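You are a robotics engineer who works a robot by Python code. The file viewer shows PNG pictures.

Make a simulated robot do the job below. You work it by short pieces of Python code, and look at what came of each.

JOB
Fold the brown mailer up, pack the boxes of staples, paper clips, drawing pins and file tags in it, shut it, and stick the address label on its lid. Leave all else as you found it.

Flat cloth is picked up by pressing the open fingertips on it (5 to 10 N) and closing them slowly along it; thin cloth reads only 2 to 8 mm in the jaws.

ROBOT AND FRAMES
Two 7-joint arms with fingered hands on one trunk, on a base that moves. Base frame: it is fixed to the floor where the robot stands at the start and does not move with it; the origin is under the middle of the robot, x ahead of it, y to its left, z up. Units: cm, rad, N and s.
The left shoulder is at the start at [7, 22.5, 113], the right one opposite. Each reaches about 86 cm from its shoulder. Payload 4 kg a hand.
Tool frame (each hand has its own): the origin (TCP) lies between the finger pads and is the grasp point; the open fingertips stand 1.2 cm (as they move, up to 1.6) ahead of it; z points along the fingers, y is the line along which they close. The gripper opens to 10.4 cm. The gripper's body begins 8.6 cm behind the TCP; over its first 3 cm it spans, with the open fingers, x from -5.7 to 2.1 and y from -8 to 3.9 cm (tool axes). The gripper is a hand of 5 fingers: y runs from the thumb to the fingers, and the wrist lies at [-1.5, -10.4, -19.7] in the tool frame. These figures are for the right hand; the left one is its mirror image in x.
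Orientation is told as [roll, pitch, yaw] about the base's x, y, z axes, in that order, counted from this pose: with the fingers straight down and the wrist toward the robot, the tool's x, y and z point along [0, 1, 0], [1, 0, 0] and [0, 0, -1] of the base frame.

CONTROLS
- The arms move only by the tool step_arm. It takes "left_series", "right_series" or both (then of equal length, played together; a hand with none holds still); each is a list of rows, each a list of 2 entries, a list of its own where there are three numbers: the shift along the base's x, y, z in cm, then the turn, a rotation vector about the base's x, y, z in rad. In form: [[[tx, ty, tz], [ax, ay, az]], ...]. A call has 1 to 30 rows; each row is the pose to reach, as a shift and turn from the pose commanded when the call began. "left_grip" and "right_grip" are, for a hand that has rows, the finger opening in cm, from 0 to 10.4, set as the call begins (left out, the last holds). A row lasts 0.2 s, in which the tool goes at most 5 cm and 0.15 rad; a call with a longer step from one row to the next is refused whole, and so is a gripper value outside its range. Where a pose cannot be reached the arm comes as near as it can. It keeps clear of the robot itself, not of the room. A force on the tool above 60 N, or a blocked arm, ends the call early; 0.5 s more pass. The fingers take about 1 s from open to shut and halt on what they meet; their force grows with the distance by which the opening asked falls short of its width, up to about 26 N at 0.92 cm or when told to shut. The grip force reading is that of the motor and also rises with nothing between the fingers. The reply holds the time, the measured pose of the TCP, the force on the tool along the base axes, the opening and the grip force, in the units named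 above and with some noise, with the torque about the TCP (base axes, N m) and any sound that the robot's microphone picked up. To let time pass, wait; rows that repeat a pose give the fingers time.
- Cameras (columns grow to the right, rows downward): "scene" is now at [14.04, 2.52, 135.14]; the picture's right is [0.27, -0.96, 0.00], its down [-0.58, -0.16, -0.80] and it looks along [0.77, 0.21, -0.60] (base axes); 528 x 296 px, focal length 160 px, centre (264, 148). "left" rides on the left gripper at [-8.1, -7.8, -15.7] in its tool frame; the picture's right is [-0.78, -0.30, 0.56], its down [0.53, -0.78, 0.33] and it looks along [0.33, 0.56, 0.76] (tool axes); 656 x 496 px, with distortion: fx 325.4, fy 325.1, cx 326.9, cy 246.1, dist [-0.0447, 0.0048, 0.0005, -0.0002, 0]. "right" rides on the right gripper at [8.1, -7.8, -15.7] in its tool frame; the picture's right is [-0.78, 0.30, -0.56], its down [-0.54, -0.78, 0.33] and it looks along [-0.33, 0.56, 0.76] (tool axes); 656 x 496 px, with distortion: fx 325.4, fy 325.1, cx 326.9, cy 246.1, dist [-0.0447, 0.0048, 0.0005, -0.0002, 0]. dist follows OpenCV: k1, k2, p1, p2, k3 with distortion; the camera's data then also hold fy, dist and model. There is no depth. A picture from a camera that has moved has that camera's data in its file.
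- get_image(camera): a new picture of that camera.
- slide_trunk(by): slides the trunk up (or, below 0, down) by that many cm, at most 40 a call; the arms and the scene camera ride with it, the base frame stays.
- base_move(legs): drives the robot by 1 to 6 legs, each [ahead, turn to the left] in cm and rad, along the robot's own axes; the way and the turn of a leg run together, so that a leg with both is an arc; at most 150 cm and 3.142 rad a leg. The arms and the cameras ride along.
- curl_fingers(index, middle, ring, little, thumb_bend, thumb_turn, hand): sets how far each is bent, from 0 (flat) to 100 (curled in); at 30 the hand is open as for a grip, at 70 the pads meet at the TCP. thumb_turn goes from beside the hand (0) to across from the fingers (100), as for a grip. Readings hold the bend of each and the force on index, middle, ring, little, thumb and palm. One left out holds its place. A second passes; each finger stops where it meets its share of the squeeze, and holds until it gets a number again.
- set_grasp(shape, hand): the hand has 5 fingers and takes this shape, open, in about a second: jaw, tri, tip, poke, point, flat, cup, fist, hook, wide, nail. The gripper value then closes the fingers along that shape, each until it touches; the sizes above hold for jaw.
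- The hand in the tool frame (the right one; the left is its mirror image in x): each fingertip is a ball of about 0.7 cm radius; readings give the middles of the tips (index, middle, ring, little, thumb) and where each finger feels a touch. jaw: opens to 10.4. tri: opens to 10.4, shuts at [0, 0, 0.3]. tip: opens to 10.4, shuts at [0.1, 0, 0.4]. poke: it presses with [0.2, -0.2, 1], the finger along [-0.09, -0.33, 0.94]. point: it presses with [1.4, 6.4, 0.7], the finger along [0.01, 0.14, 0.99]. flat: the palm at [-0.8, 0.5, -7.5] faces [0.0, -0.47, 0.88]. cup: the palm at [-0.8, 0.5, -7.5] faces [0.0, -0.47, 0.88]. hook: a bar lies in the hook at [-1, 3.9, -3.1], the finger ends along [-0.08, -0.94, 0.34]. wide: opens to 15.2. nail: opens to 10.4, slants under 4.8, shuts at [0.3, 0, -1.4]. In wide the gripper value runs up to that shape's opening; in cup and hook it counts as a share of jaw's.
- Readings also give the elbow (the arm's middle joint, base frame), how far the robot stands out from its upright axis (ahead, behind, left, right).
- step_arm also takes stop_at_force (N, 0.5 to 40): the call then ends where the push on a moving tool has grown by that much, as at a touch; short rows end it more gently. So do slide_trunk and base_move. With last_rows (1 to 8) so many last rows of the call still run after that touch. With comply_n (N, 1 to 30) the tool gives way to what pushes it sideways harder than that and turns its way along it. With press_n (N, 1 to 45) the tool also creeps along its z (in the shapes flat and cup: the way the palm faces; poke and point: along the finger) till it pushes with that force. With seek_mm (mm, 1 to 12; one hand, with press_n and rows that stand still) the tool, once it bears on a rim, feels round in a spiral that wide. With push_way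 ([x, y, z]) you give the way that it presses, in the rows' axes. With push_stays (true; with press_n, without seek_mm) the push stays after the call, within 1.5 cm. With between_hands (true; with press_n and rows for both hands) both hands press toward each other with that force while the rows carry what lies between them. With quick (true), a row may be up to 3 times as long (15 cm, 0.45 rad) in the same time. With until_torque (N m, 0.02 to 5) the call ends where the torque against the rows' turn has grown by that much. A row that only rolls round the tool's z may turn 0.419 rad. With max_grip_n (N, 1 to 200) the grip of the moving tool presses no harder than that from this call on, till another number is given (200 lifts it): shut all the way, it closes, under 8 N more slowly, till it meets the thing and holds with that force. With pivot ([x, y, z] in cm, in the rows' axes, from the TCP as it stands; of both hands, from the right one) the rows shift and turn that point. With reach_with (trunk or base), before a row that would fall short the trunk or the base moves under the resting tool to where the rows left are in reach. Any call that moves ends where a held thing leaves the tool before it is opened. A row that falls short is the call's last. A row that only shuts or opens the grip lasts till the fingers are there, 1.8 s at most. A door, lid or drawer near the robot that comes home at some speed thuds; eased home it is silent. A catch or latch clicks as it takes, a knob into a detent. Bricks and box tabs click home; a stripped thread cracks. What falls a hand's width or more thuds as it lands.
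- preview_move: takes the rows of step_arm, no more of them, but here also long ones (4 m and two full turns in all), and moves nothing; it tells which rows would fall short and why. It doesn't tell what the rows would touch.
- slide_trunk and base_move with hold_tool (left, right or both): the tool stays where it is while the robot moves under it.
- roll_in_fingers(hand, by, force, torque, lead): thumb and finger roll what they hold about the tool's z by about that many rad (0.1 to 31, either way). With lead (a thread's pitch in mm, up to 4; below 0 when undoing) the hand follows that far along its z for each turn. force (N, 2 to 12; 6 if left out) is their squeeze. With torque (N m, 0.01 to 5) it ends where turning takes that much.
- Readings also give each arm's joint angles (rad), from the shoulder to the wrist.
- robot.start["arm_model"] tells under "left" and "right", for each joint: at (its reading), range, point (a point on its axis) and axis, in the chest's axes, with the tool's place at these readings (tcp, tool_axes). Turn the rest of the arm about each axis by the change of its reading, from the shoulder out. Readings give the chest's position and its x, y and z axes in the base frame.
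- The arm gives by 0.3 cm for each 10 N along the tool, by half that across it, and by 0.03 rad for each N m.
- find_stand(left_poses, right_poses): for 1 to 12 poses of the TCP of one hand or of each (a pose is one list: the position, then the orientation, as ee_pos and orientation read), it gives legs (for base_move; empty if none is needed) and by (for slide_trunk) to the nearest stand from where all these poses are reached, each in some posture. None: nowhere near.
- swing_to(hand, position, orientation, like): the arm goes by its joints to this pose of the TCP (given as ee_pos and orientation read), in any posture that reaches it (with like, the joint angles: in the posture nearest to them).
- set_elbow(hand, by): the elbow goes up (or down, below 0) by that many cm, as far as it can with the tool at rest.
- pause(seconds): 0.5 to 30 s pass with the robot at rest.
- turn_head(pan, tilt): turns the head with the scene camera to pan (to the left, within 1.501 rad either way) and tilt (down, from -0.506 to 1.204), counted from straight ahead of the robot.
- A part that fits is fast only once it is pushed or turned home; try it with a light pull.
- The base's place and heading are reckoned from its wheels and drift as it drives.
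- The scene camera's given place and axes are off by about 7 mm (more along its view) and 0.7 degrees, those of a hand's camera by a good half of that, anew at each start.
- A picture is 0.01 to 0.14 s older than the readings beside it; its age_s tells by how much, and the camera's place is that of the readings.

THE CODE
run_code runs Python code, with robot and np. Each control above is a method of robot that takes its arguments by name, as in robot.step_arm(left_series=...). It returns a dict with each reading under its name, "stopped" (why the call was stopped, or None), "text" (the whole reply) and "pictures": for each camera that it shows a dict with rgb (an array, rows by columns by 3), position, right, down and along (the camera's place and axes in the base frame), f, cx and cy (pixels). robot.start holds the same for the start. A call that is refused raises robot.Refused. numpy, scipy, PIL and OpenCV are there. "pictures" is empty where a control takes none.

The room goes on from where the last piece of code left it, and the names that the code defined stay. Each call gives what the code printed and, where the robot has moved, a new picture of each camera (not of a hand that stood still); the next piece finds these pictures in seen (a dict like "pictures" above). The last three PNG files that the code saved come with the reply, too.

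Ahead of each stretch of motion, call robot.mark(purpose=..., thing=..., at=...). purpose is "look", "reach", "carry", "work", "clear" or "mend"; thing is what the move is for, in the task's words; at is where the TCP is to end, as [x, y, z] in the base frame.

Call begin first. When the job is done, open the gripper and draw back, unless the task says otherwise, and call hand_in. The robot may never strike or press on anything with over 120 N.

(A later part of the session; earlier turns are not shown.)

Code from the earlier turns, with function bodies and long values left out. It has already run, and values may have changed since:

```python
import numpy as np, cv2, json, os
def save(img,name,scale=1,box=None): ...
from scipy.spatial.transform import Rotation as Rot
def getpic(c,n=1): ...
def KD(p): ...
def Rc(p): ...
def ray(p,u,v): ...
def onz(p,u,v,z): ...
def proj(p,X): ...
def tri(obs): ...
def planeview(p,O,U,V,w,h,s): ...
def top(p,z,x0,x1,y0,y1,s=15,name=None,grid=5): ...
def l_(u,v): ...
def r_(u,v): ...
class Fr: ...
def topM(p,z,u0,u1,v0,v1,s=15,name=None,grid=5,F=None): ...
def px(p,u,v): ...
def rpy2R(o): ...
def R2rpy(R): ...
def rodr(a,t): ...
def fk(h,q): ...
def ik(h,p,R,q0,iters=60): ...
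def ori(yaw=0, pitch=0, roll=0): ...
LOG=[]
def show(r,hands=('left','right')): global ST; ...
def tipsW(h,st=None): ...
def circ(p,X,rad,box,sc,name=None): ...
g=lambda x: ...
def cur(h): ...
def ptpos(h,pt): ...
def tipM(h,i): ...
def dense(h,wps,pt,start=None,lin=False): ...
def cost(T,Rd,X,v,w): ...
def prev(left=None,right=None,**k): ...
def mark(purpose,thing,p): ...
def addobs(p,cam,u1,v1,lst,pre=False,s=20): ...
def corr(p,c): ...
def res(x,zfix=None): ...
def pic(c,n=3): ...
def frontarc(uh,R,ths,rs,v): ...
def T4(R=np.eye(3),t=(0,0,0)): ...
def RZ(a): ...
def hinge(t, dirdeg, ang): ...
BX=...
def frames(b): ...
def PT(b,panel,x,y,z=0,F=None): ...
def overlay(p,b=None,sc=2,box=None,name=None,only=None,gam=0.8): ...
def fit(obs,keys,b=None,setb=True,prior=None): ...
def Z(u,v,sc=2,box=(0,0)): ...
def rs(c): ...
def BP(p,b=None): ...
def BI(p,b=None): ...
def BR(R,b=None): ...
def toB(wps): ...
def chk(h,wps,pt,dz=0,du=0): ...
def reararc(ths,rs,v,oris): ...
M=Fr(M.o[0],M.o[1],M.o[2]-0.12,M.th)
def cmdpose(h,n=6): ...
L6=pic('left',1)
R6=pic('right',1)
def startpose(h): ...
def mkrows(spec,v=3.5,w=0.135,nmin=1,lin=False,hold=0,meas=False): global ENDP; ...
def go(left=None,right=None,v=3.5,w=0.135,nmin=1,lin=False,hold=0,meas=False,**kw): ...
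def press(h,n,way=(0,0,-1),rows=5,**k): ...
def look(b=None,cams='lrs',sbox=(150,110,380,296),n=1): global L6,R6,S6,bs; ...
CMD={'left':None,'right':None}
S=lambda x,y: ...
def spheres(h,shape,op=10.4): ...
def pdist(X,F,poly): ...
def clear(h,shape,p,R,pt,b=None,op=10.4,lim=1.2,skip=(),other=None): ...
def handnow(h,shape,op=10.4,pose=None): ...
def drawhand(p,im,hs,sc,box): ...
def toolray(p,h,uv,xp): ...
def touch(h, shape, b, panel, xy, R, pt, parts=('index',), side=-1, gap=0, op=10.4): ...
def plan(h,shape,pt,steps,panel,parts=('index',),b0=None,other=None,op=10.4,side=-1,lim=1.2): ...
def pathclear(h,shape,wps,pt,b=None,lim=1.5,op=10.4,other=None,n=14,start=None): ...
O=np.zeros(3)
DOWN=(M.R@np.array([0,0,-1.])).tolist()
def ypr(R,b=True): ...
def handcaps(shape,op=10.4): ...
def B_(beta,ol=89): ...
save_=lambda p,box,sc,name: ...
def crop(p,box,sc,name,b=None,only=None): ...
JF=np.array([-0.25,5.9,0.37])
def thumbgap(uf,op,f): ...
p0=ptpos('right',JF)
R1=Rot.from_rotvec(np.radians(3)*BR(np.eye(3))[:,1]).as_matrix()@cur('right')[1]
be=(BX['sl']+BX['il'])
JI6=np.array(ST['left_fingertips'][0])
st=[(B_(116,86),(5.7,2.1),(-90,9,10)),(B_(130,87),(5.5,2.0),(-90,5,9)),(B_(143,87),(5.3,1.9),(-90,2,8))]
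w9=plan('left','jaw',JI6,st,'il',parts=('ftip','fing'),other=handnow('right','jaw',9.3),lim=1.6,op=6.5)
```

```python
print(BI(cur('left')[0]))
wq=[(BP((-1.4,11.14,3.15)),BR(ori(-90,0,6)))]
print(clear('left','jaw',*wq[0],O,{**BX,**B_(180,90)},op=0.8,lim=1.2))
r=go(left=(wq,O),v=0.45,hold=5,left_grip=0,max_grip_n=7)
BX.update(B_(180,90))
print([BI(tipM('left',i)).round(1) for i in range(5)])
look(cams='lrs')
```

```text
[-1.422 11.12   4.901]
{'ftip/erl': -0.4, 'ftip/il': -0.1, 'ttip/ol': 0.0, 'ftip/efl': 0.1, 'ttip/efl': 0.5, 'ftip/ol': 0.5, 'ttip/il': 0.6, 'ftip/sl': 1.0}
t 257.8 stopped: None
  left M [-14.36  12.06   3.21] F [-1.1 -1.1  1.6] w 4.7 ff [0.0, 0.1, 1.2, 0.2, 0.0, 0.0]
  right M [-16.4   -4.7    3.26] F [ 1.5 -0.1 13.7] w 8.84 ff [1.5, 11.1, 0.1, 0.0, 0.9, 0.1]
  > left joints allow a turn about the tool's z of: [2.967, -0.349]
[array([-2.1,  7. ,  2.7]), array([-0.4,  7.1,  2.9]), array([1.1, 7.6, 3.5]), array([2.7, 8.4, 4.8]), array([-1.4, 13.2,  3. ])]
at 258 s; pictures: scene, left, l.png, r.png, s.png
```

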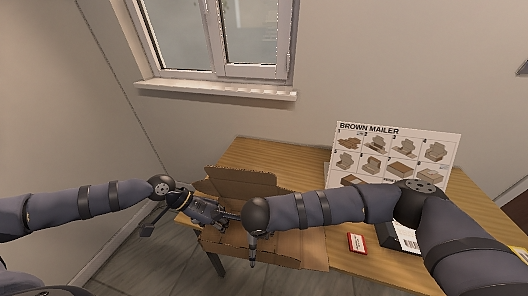

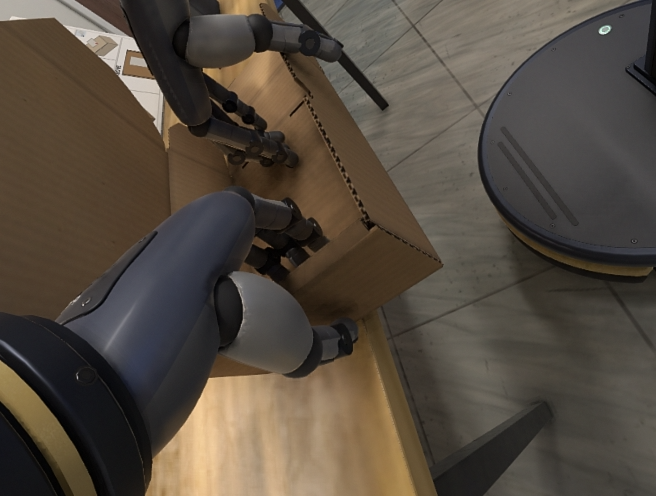

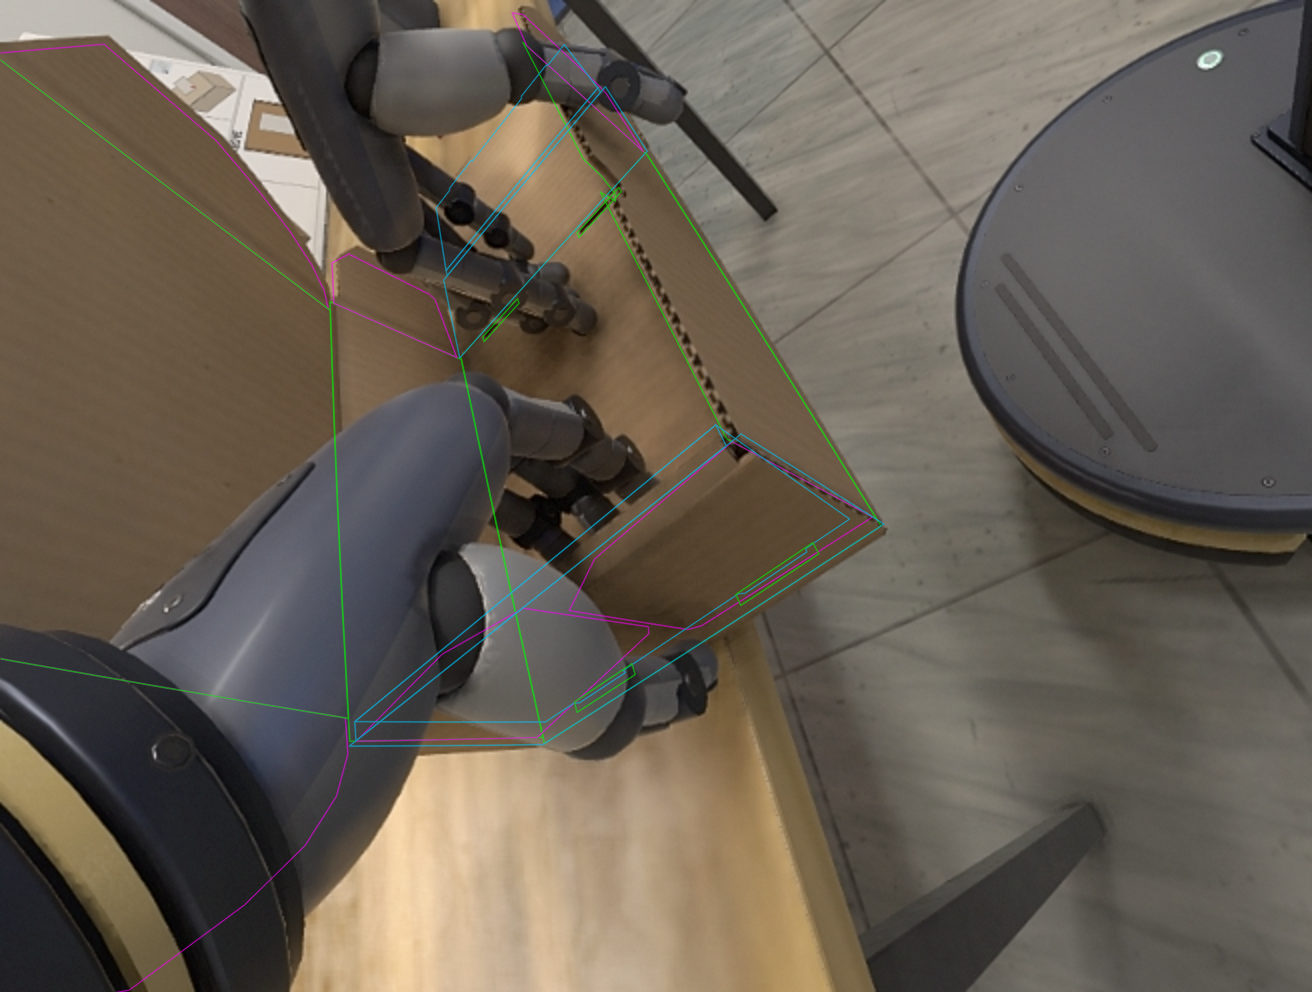

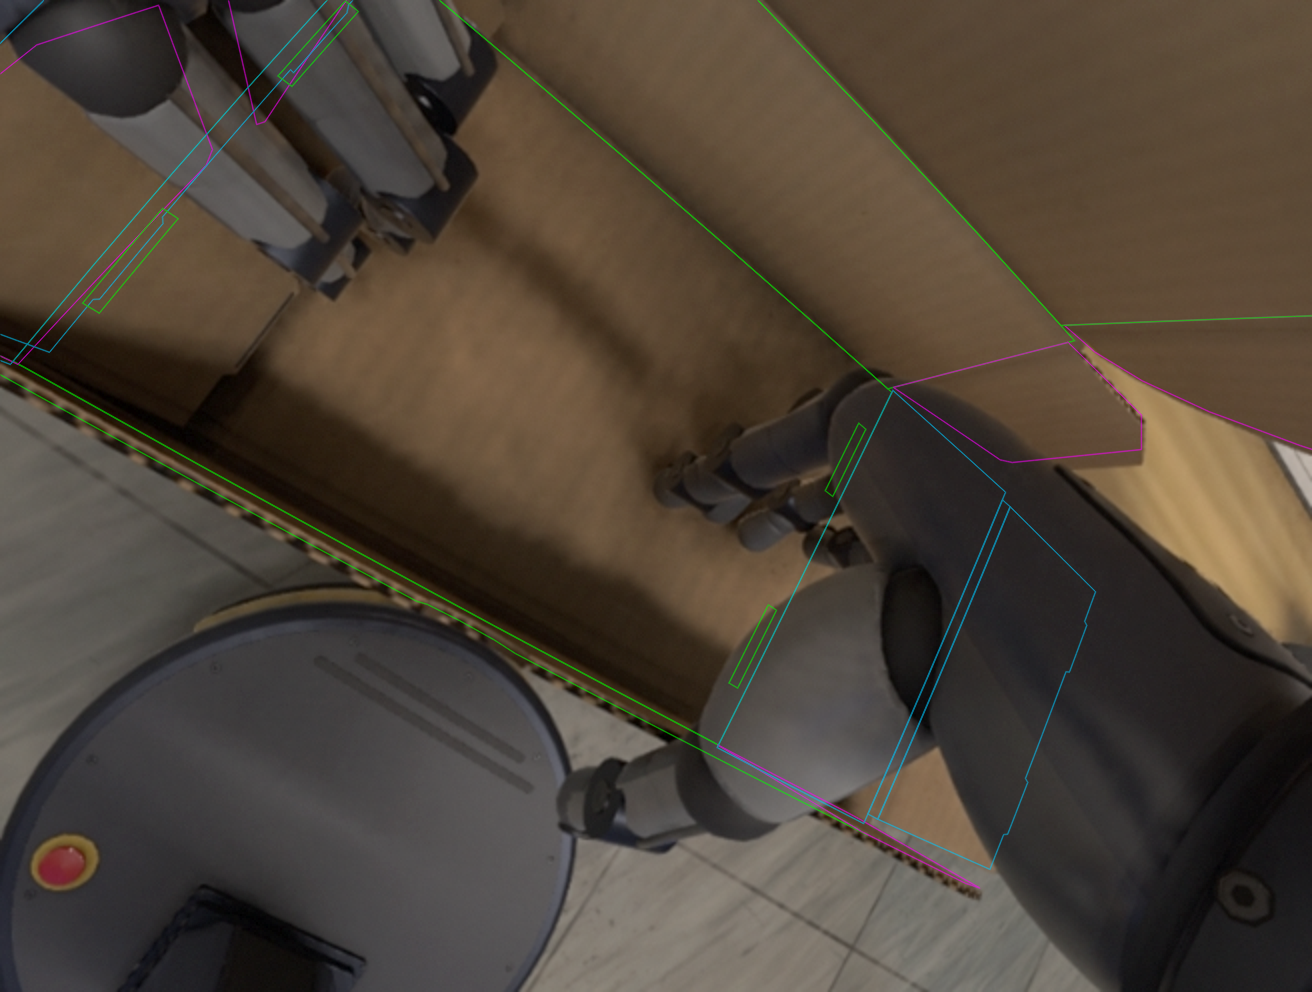

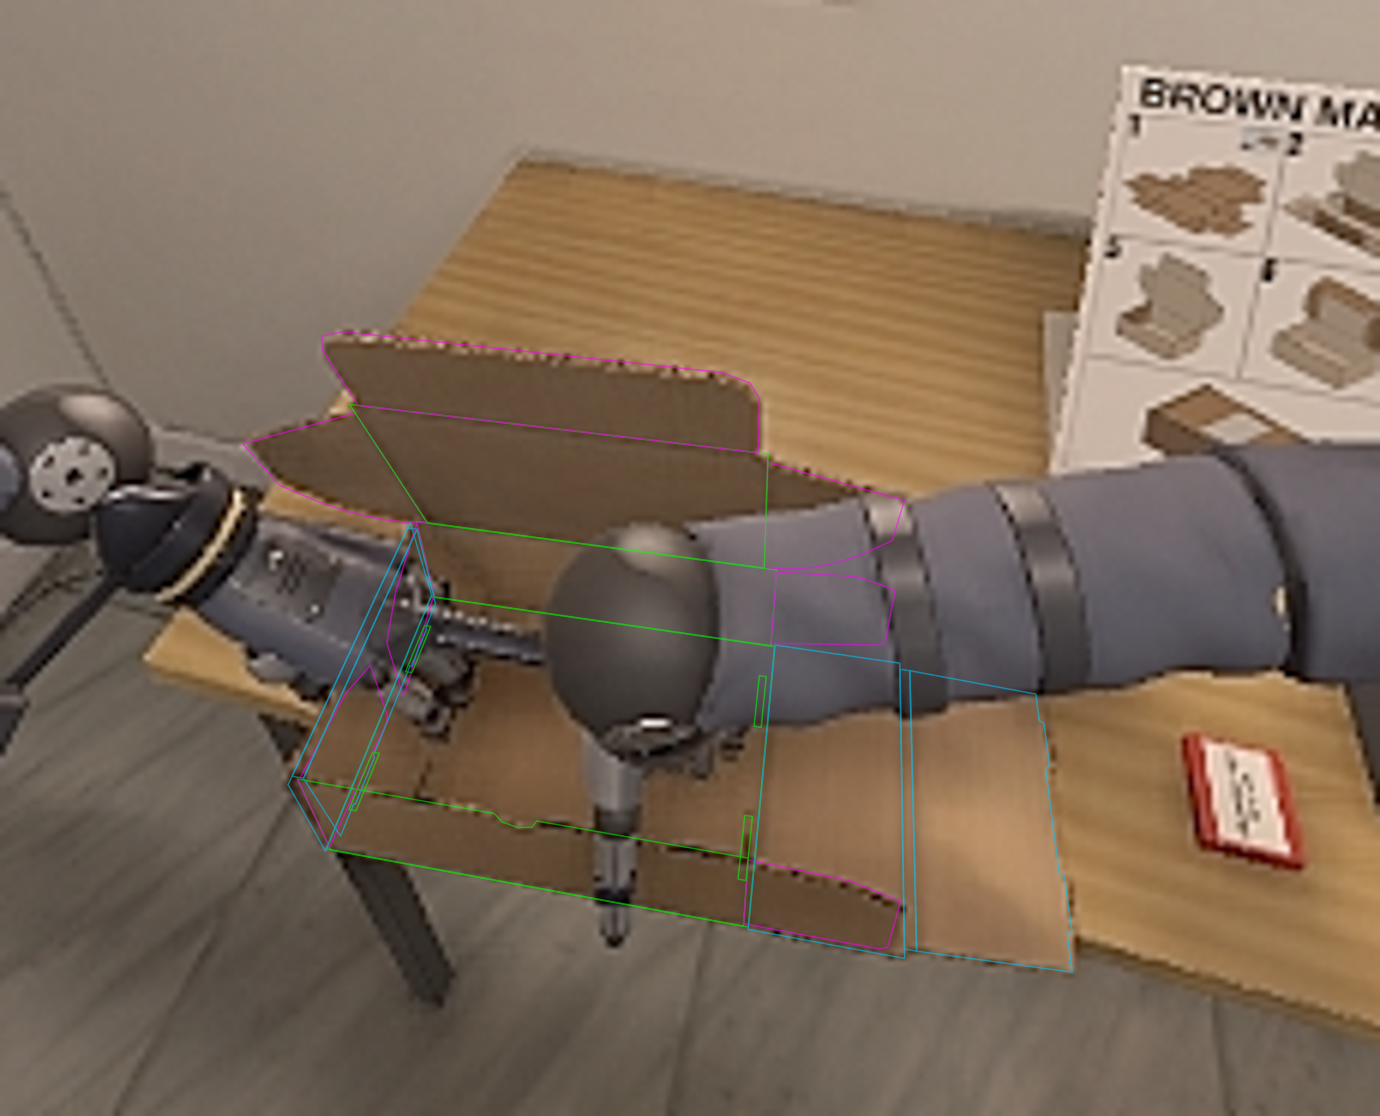

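```python
r=show(robot.step_arm(left_series=[[[0,0,0],[0,0,0]]]*6,left_grip=0,max_grip_n=12))
print([BI(tipM('left',i)).round(1) for i in range(5)],ST['left_grip_force'] if 'left_grip_force' in ST else None)
look(cams='lr')
```

```text
t 260.1 stopped: None
  left M [-14.34  12.42   3.13] F [-1.2  6.8  0.8] w 3.06 ff [1.3, 0.2, 0.0, 0.0, 9.2, 0.1]
  right M [-16.41  -4.67   3.26] F [ 1.4 -1.5 13.5] w 8.84 ff [2.2, 11.0, 0.0, 0.1, 0.9, 0.0]
  > left joints allow a turn about the tool's z of: [2.967, -0.349]
[array([-2.1,  8.4,  2.6]), array([-0.3,  8.5,  3. ]), array([1.2, 8.6, 3.5]), array([2.8, 7.8, 4.8]), array([-1.4, 12.3,  2.9])] 11.5
at 260 s; pictures: scene, left, l.png, r.png
```

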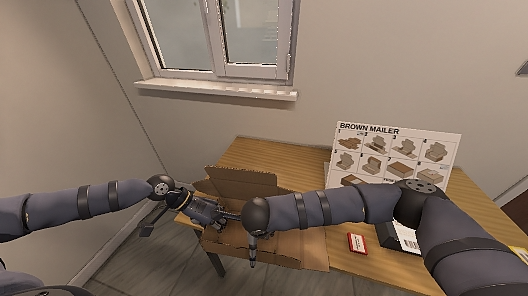

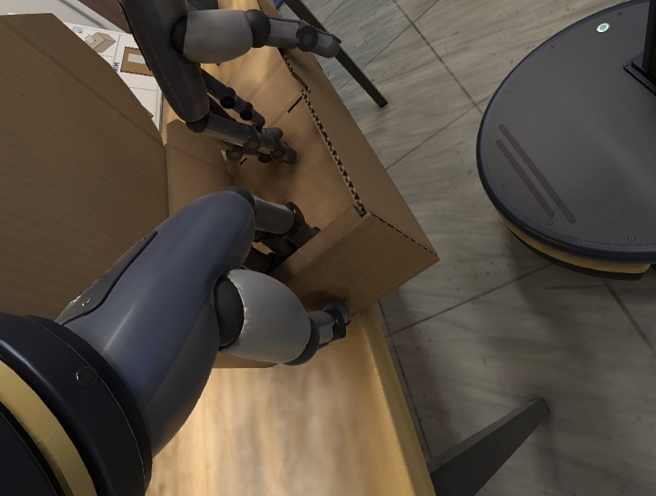

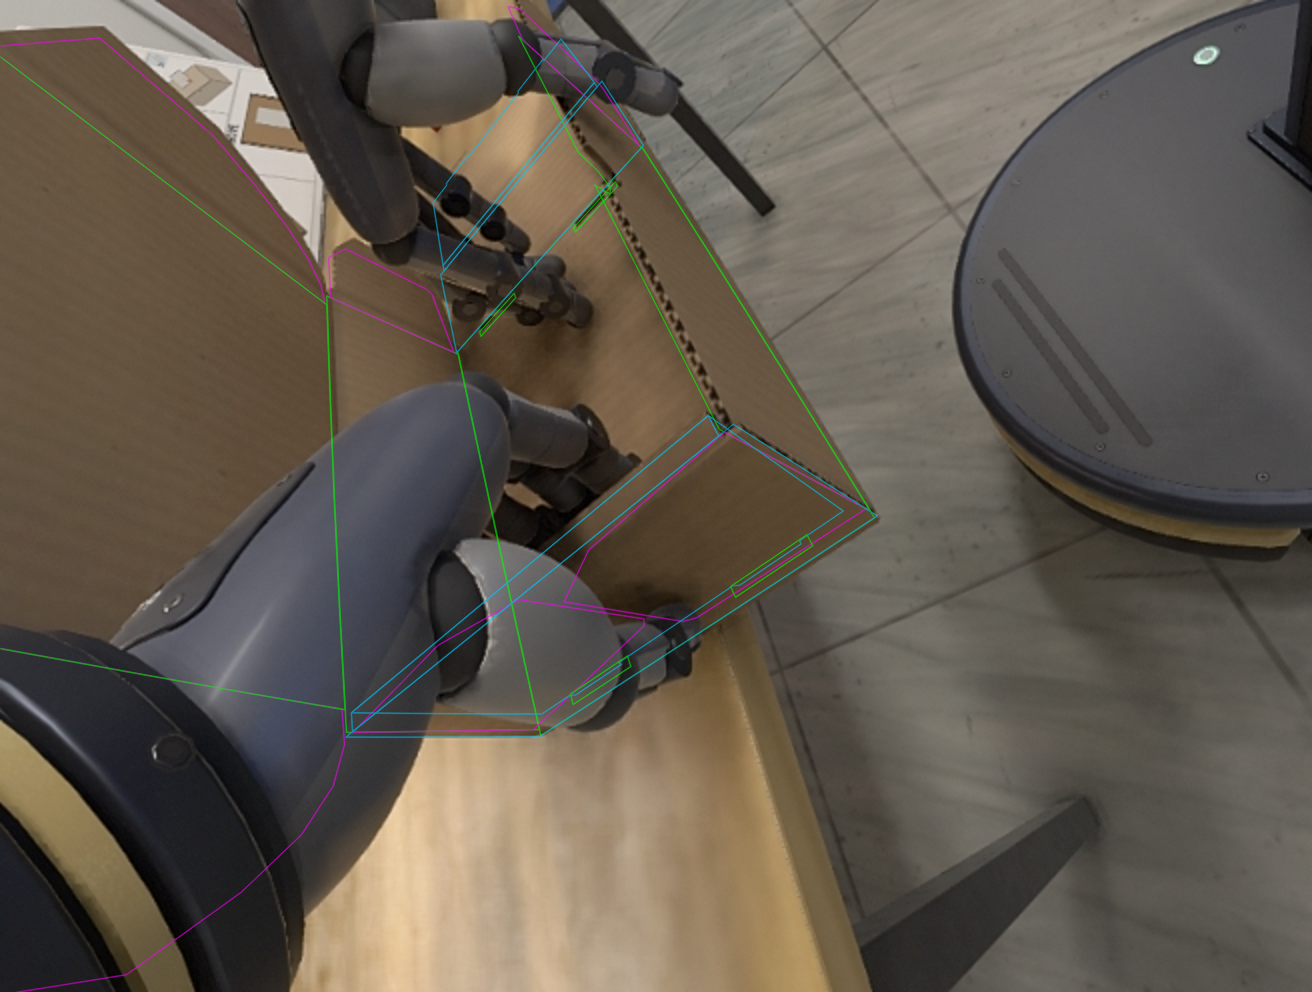

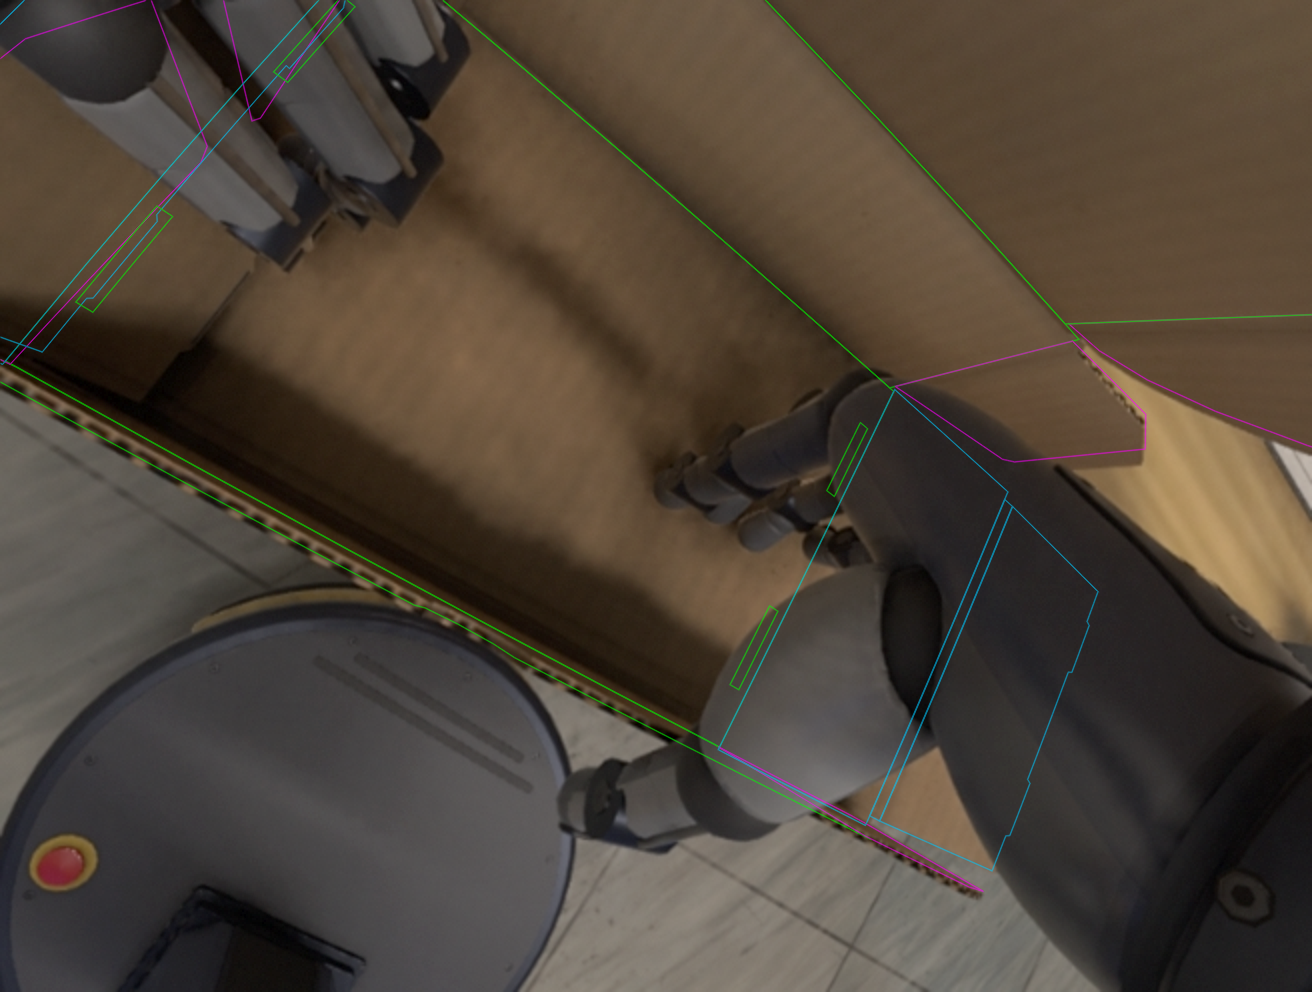

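```python
d=M.R@(BR(np.eye(3))@np.array([0,0.42,0]))
r=show(robot.step_arm(left_series=[[(d*s).tolist(),[0,0,0]] for s in (0.5,1,1,1,1,1,1)],left_grip=0,max_grip_n=18));CMD['left']=None
print([BI(tipM('left',i)).round(1) for i in range(5)],ST['left_grip_force'])
look(cams='lr')
```

```text
t 262.1 stopped: None
  left M [-14.43  12.96   3.19] F [-2.1 10.9  1.9] w 1.41 ff [2.7, 1.0, 0.7, 0.0, 14.6, 0.1]
  right M [-16.58  -4.88   3.37] F [ 0.9 -4.3 12.6] w 8.84 ff [2.9, 9.8, 0.0, 0.1, 0.8, 0.0]
  > left joints allow a turn about the tool's z of: [2.967, -0.349]
[array([-2. , 10. ,  2.8]), array([-0.5,  9.8,  3. ]), array([1.2, 9.8, 3.4]), array([2.6, 8.9, 4.9]), array([-1.5, 12. ,  3. ])] 17.9
at 262 s; pictures: scene, left, l.png, r.png
```

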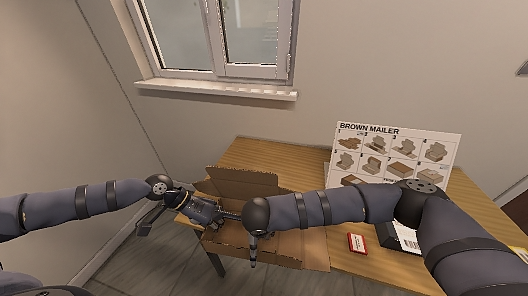

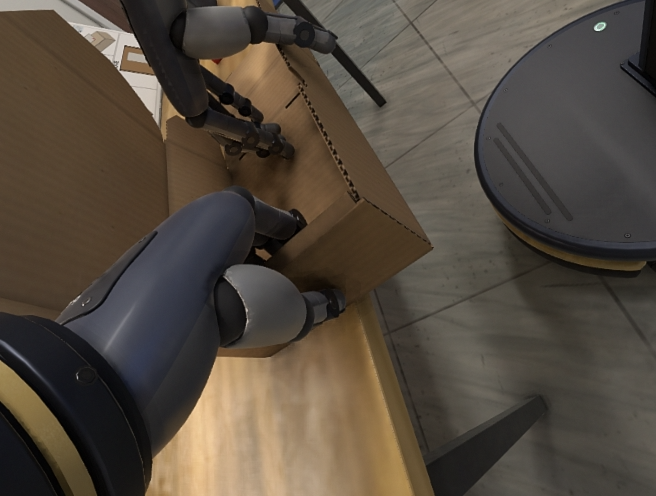

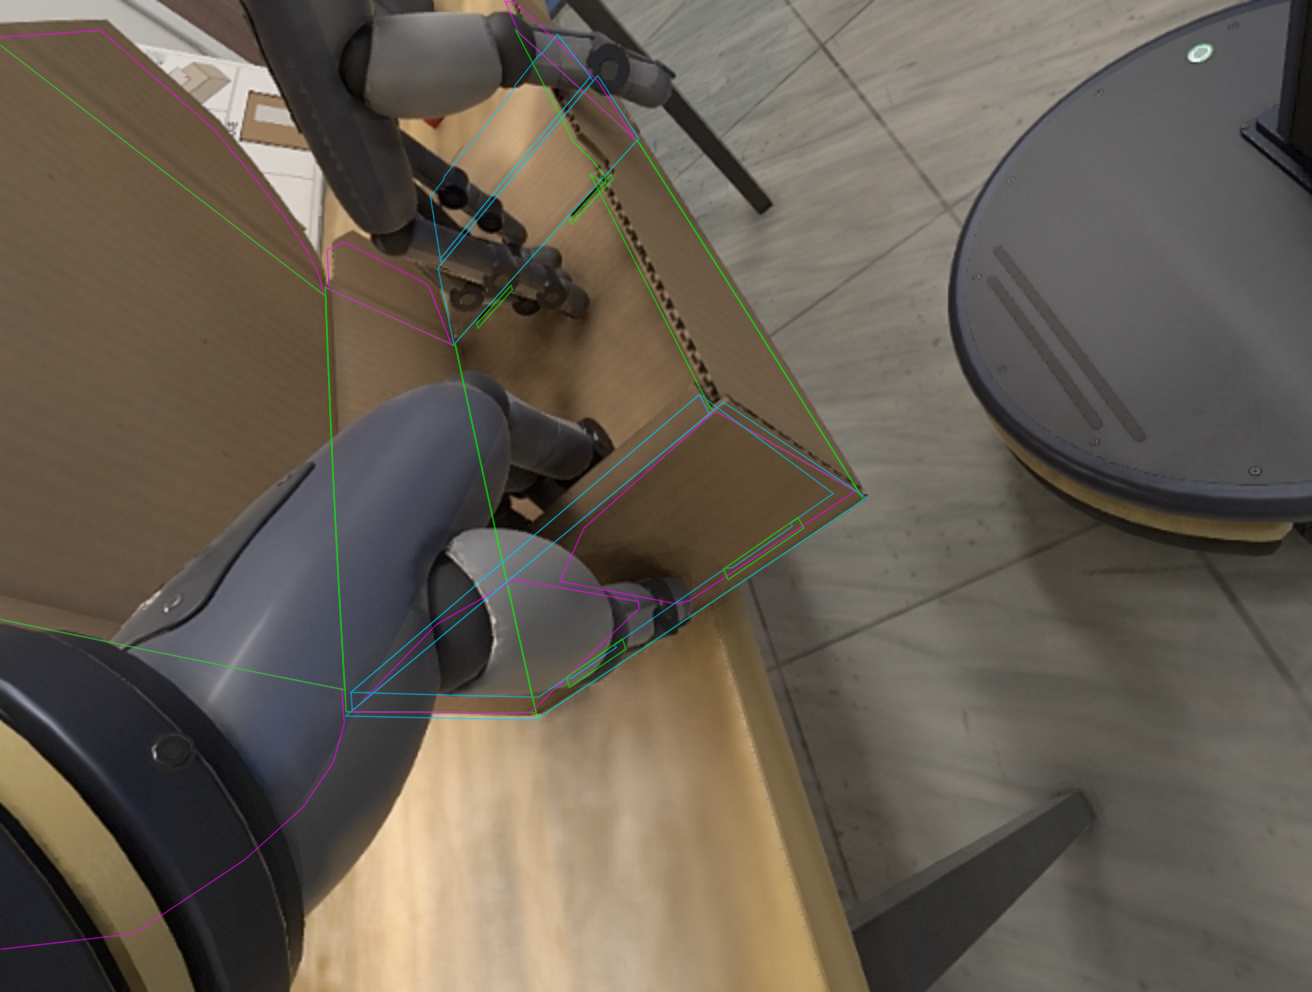

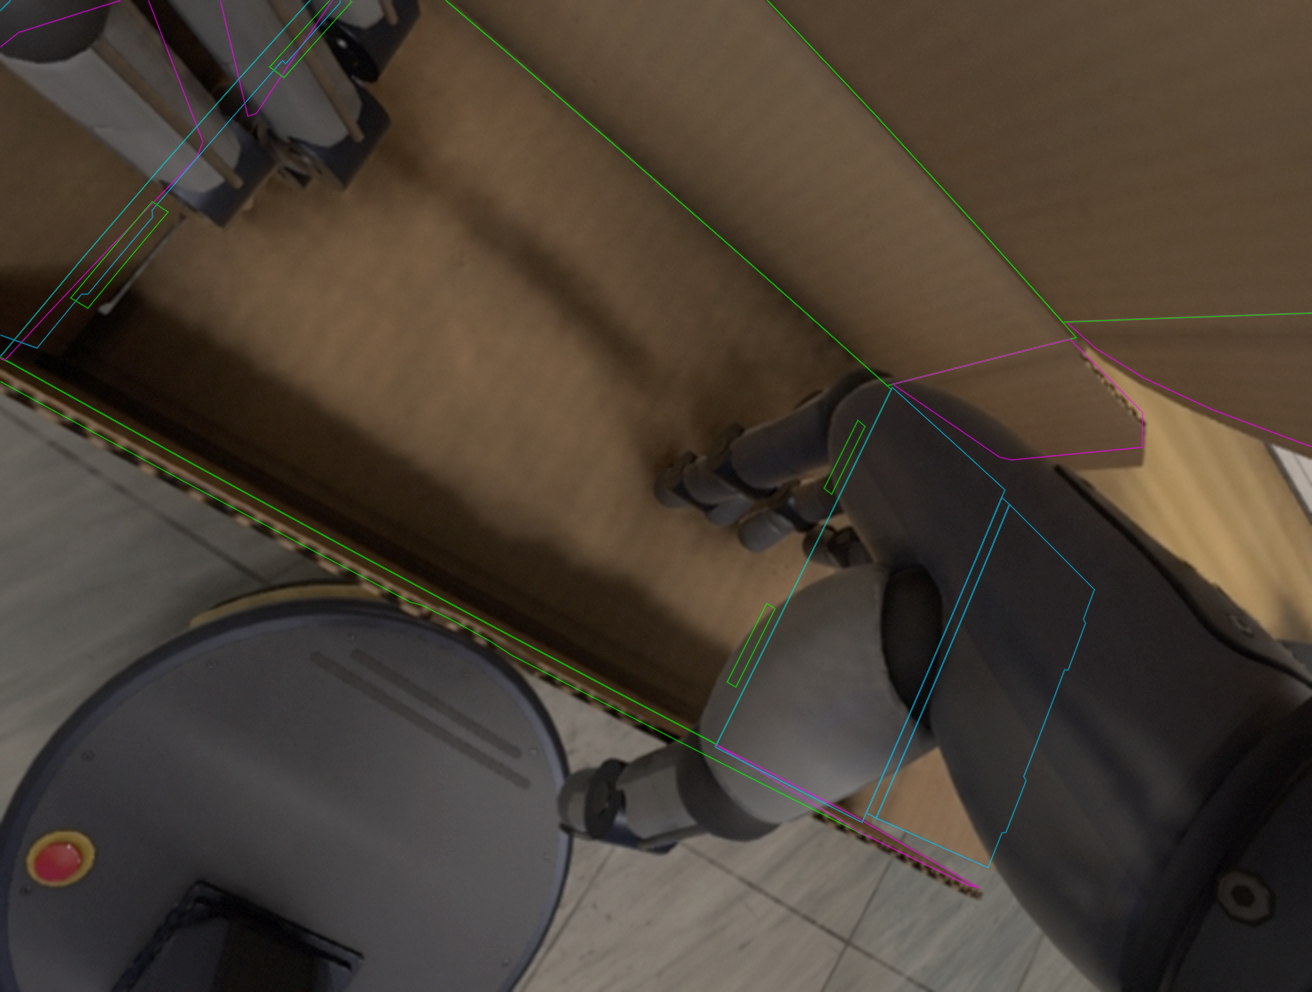

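```python
d=M.R@(BR(np.eye(3))@np.array([0.05,0.65,0]))
r=show(robot.step_arm(left_series=[[(d*s).tolist(),[0,0,0]] for s in (0.33,0.66,1,1,1,1)]));CMD['left']=None
print([BI(tipM('left',i)).round(1) for i in range(5)],ST['left_grip_force'])
look(cams='')
crop(R6,(0,40,160,220),6,'b.png',only=[]);crop(L6,(240,160,460,380),5,'a.png',only=[])
```

```text
t 263.6 stopped: None
  left M [-14.51  13.15   3.17] F [-0.9  3.9  1.6] w 0.97 ff [5.6, 4.8, 2.2, 0.1, 15.2, 0.1]
  right M [-16.58  -4.9    3.37] F [ 1.8 -2.6 12.6] w 8.84 ff [2.3, 10.1, 0.0, 0.0, 0.8, 0.1]
  > left joints allow a turn about the tool's z of: [2.967, -0.524]
[array([-2.2, 10.1,  2.8]), array([-0.5, 10. ,  2.9]), array([ 1.1, 10. ,  3.4]), array([2.6, 9.2, 4.8]), array([-1.5, 12. ,  3. ])] 18.0
at 264 s; pictures: scene, left, b.png, a.png
```

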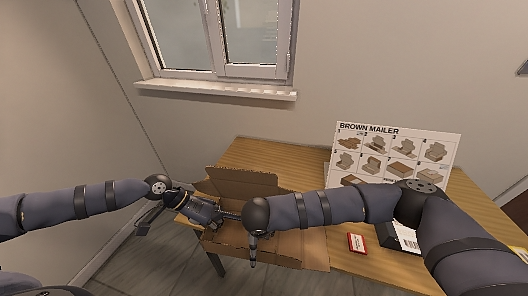

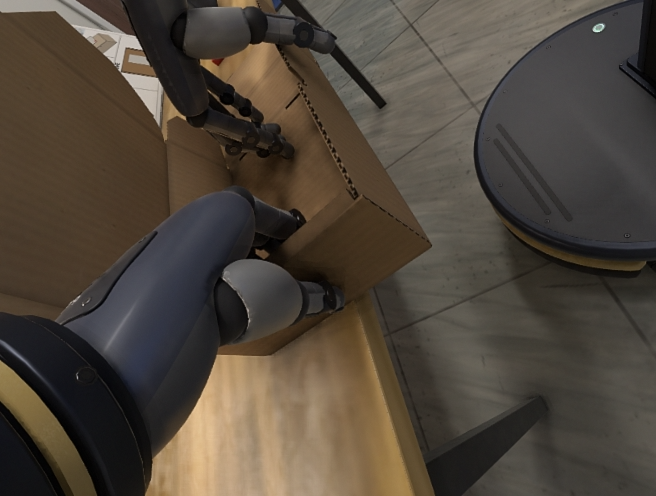

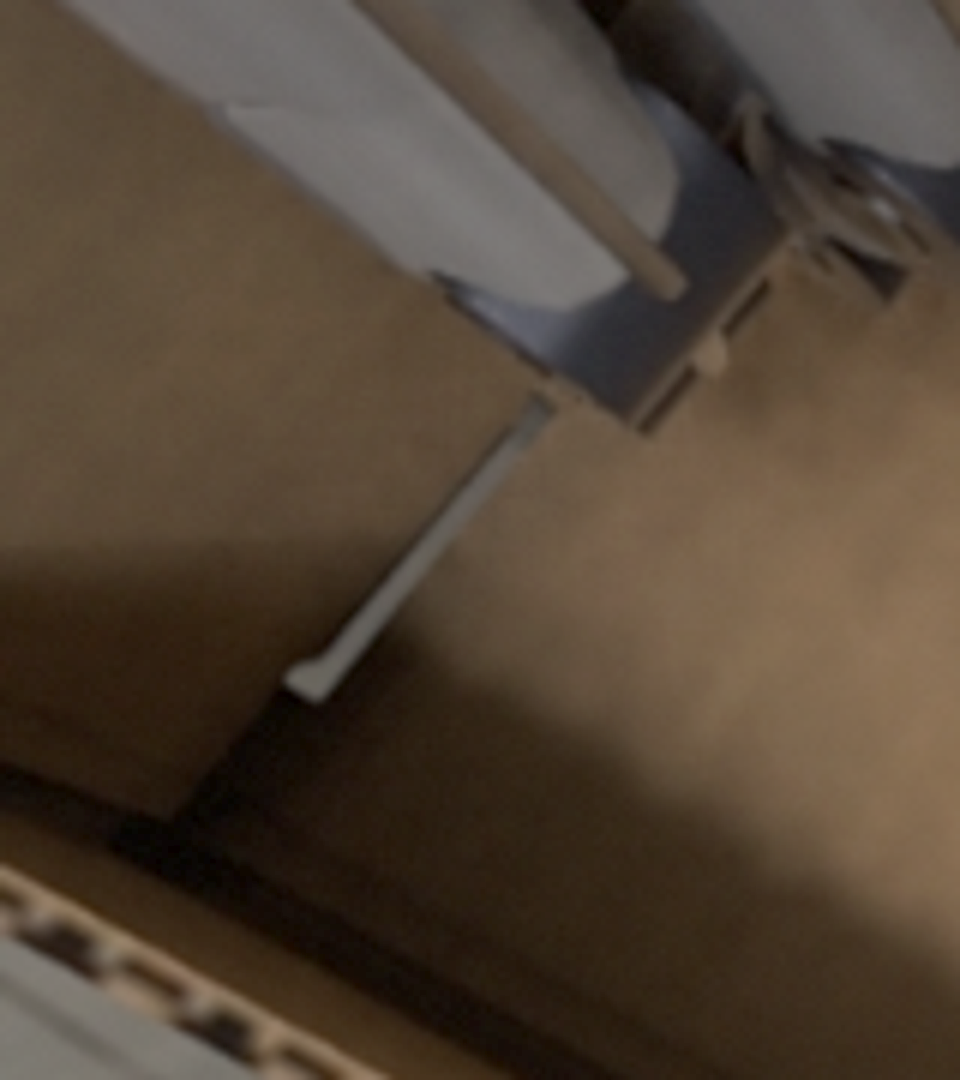

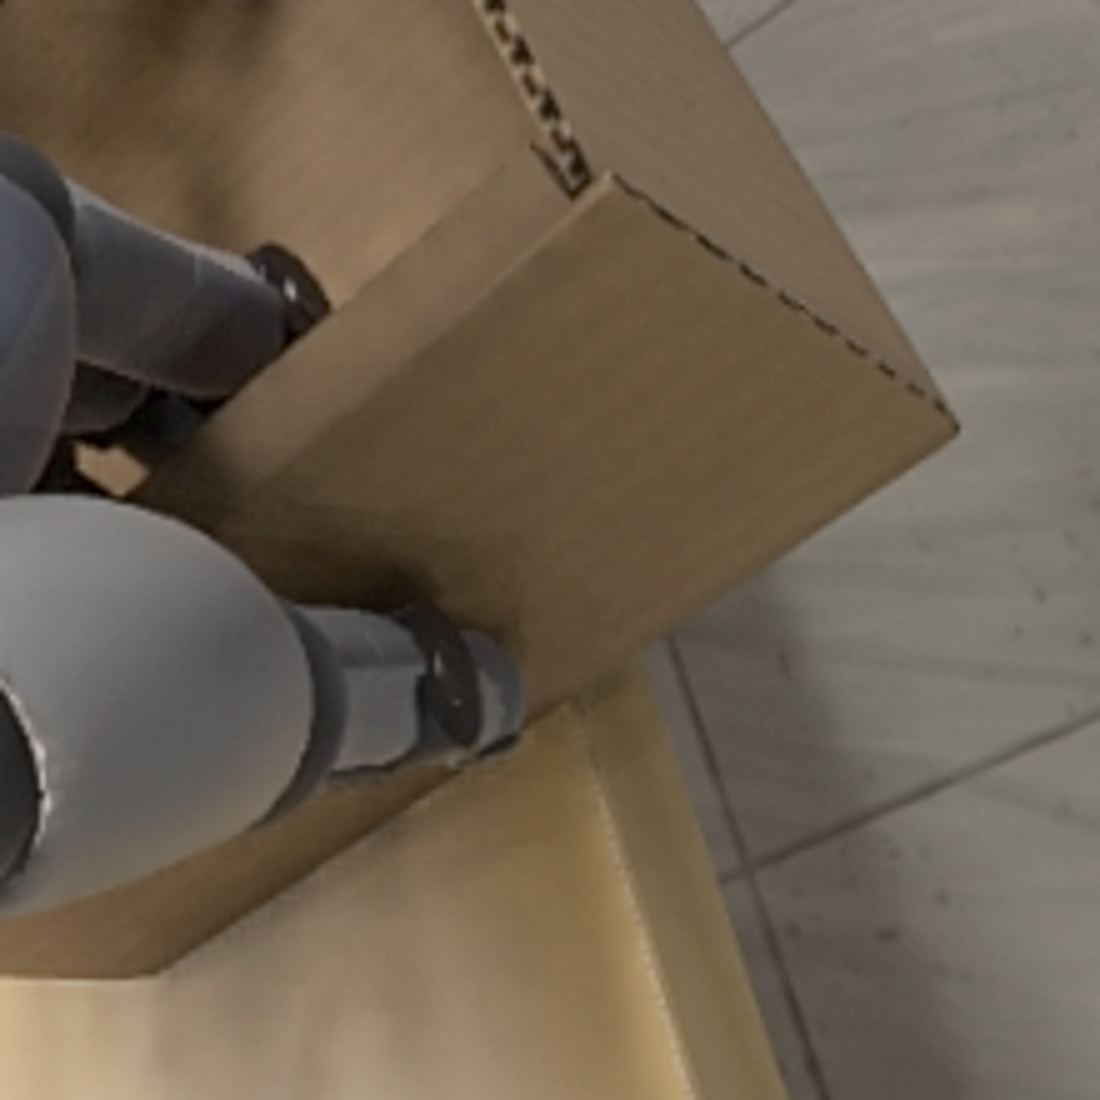

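```python
print(r['text']);print([k for k in r.keys()])
print(set(k for s in LOG for k in s.keys() if 'sound' in k or 'hear' in k or 'micro' in k))
fit([(R6,'base',(-5.6,10.68),Z(318,702,6,(0,40))),(R6,'base',(-2.46,10.68),Z(556,412,6,(0,40))),(L6,'ol',(0,7.75),Z(958,428,5,(240,160))),(L6,'ol',(0,-7.75),Z(158,975,5,(240,160))),(L6,'ol',(7.8,7.75),Z(610,172,5,(240,160))),(R6,'r',(7.65,-11.2),Z(1082,346)),(L6,'base',(-2.46,-10.89),Z(570,214))],['u','v','yaw','ol','r'],setb=False)
crop(R6,(0,80,120,200),9,'b.png',only=['base','il','ol'])
```

```text
time_s: 263.6
left_ee_pos: [35.24, 42.02, 79.25]
left_orientation: [0.101, 0.008, -1.11]
left_ft_force: [-2.2, 3.3, 1.6]
left_mean force: [-1.95, 1.37, 0.66]
left_wrist_torque: [0.01, 0.05, -0.08]
left_width: 0.97
left_grip_force: 18.0
left_shape: jaw
left_bend: [58.0, 58.0, 58.0, 54.0, 32.0, 100.0]
left_finger forces: [5.6, 4.8, 2.2, 0.1, 15.2, 0.1]
left_fingertips: [[-0.64, 2.27, 0.3], [1.0, 2.28, 0.35], [2.69, 2.28, 0.01], [4.3, 3.04, -1.21], [-0.02, 0.3, 0.16]]
left_touch: [[-0.61, 1.77, 0.43], [1.16, 1.8, 0.31], [2.79, 1.76, 0.04], -, [-0.03, 0.94, 0.21]]
left_joint angles: [0.695, 1.513, -1.134, 2.124, 1.862, -0.784, -1.175]
left_elbow: [1.9, 57.58, 109.79]
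right_ee_pos: [39.65, 24.4, 79.45]
right_orientation: [-0.002, 0.4, 0.462]
right_ft_force: [2.6, -1.8, 12.6]
right_mean force: [2.35, -2.01, 12.46]
right_still pressing with: 13
right_wrist_torque: [0.12, -0.63, -0.15]
right_width: 8.84
right_grip_force: 0.5
right_shape: jaw
right_bend: [36.0, 36.0, 39.0, 40.0, 38.0, 98.0]
right_finger forces: [2.3, 10.1, 0.0, 0.0, 0.8, 0.1]
right_fingertips: [[0.47, 4.79, 0.67], [-1.18, 5.09, 0.34], [-2.67, 4.84, 0.02], [-4.32, 4.68, -1.44], [-0.03, -4.87, 0.29]]
right_touch: [[0.96, 5.36, 0.93], [-0.81, 5.29, 1.13], -, -, [0.15, -3.78, -3.18]]
right_joint angles: [1.405, -0.007, -1.773, 1.838, 1.115, -1.478, 1.803]
right_elbow: [56.48, -2.98, 106.39]
left joints allow a turn about the tool's z of: [2.967, -0.524]
trunk travel left (down, up): [-61.9, 32.1]
robot x, y, heading: [11.94, 2.56, 0.358]
stands out: [46.0, 27.0, 62.1, 30.8]
chest position: [11.88, 2.08, 112.31]
chest axes: [[0.9362, 0.3516, 0.0009], [-0.3516, 0.9362, 0.0003], [-0.0008, -0.0006, 1.0]]
head pan, tilt: [0.271, 0.641]
['stopped', 'text', 'time_s', 'left_ee_pos', 'left_orientation', 'left_ft_force', 'left_mean force', 'left_wrist_torque', 'left_width', 'left_grip_force', 'left_shape', 'left_bend', 'left_finger forces', 'left_fingertips', 'left_touch', 'left_joint angles', 'left_elbow', 'right_ee_pos', 'right_orientation', 'right_ft_force', 'right_mean force', 'right_still pressing with', 'right_wrist_torque', 'right_width', 'right_grip_force', 'right_shape', 'right_bend', 'right_finger forces', 'right_fingertips', 'right_touch', 'right_joint angles', 'right_elbow', "left joints allow a turn about the tool's z of", 'trunk travel left (down, up)', 'robot x, y, heading', 'stands out', 'chest position', 'chest axes', 'head pan, tilt', 'pictures']
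set()
{'u': -11.77, 'v': 0.68, 'yaw': 5.81, 'ol': 89.05, 'r': 86.71} res [2.  2.2 2.5 4.3 2.1 0.  2.2]
at 264 s; pictures: b.png
```

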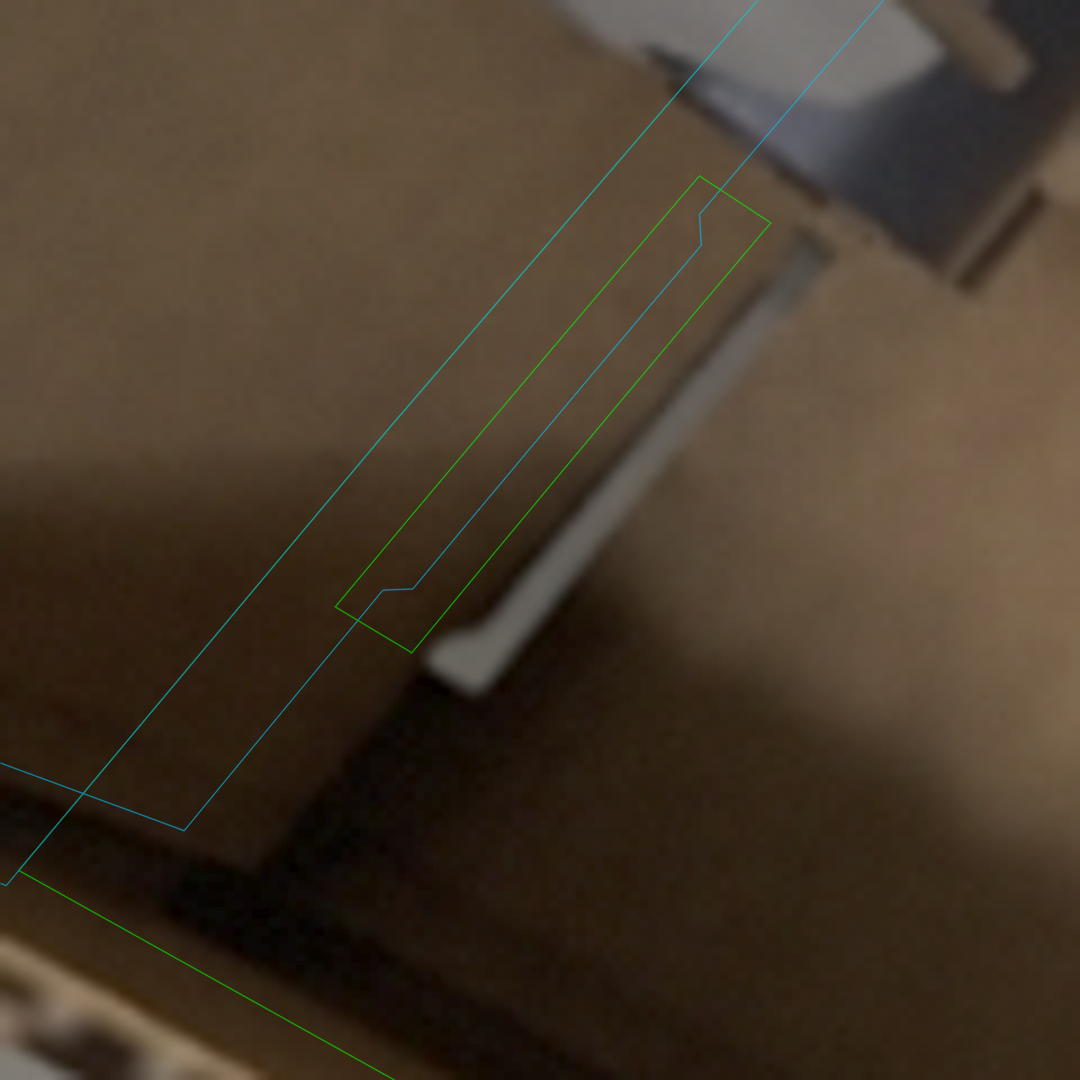

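```python
BX.update(u=-11.77,v=0.68,yaw=5.81,r=86.7,ol=90)
def onB(p,uv,ax,val):
    o=BI(M.m(p['position']));d=BR(np.eye(3)).T@M.R.T@ray(p,*uv);return o+d*(val-o[ax])/d[ax]
A=lambda x,y:Z(x,y,5,(240,160))
print('outer top corner',onB(L6,A(610,172),0,-7.75).round(2),'outer bottom',onB(L6,A(958,428),0,-7.75).round(2))
print('strip outer end',onB(L6,A(576,199),0,-7.35).round(2),'strip inner end',onB(L6,A(533,144),0,-7.35).round(2))
Bc=lambda x,y:Z(x,y,9,(0,80))
print('cam',BI(M.m(R6['position'])).round(1))
for nm,q in(('slot inner front',(478,697)),('slot inner rear',(835,258)),('tab edge front',(478,630)),('wall edge at slot',(425,660)),('wall corner',(258,868))):
    print(nm,'z=.18:',onB(R6,Bc(*q),2,0.18).round(2),'v=10.76:',onB(R6,Bc(*q),1,10.76).round(2))
crop(L6,(310,170,380,220),14,'a.png',only=['ol','sl'])
```

```text
outer top corner [-7.75 11.35  7.58] outer bottom [-7.75 11.67  0.2 ]
strip outer end [-7.35 11.32  7.56] strip inner end [-7.35 10.8   7.91]
cam [-6.1  2.9 20. ]
slot inner front z=.18: [-5.55 10.59  0.18] v=10.76: [-5.53 10.76 -0.27]
slot inner rear z=.18: [-2.36 10.63  0.18] v=10.76: [-2.3  10.76 -0.16]
tab edge front z=.18: [-5.23 10.79  0.18] v=10.76: [-5.24 10.76  0.26]
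wall edge at slot z=.18: [-5.52 10.9   0.18] v=10.76: [-5.53 10.76  0.52]
wall corner z=.18: [-6.94 10.88  0.18] v=10.76: [-6.93 10.76  0.47]
at 264 s; pictures: a.png
```

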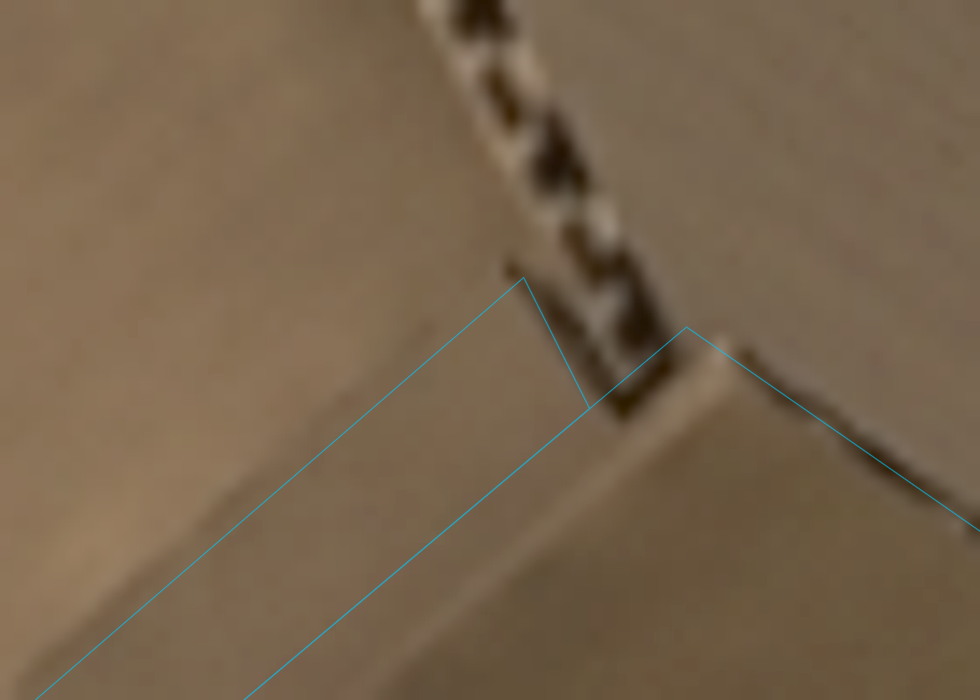

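```python
r=show(robot.step_arm(left_series=[[[0,0,0],[0,0,0]]]*6,press_n=24,push_way=DOWN));CMD['left']=None
print([BI(tipM('left',i)).round(1) for i in range(5)],ST['left_grip_force'])
look(cams='')
crop(R6,(0,80,120,200),8,'b.png',only=['base','il','ol']);crop(L6,(290,150,400,240),9,'a.png',only=['ol','sl'])
```

```text
t 265.3 stopped: None
  left M [-14.4   13.17   2.65] F [-1.5  5.5 19.5] w 0.99 ff [7.3, 4.7, 2.8, 0.0, 20.5, 0.1]
  right M [-16.64  -4.91   3.37] F [ 3.  -2.4 12.6] w 9.28 ff [1.2, 11.2, 0.1, 0.0, 0.9, 0.0]
  > left joints allow a turn about the tool's z of: [2.967, -0.349]
[array([-1.9, 10.5,  2.3]), array([-0.3, 10.4,  2.4]), array([ 1.4, 10.5,  3. ]), array([2.7, 9.7, 4.3]), array([-1.3, 12.4,  2.5])] 17.8
at 265 s; pictures: scene, right, left, b.png, a.png
```

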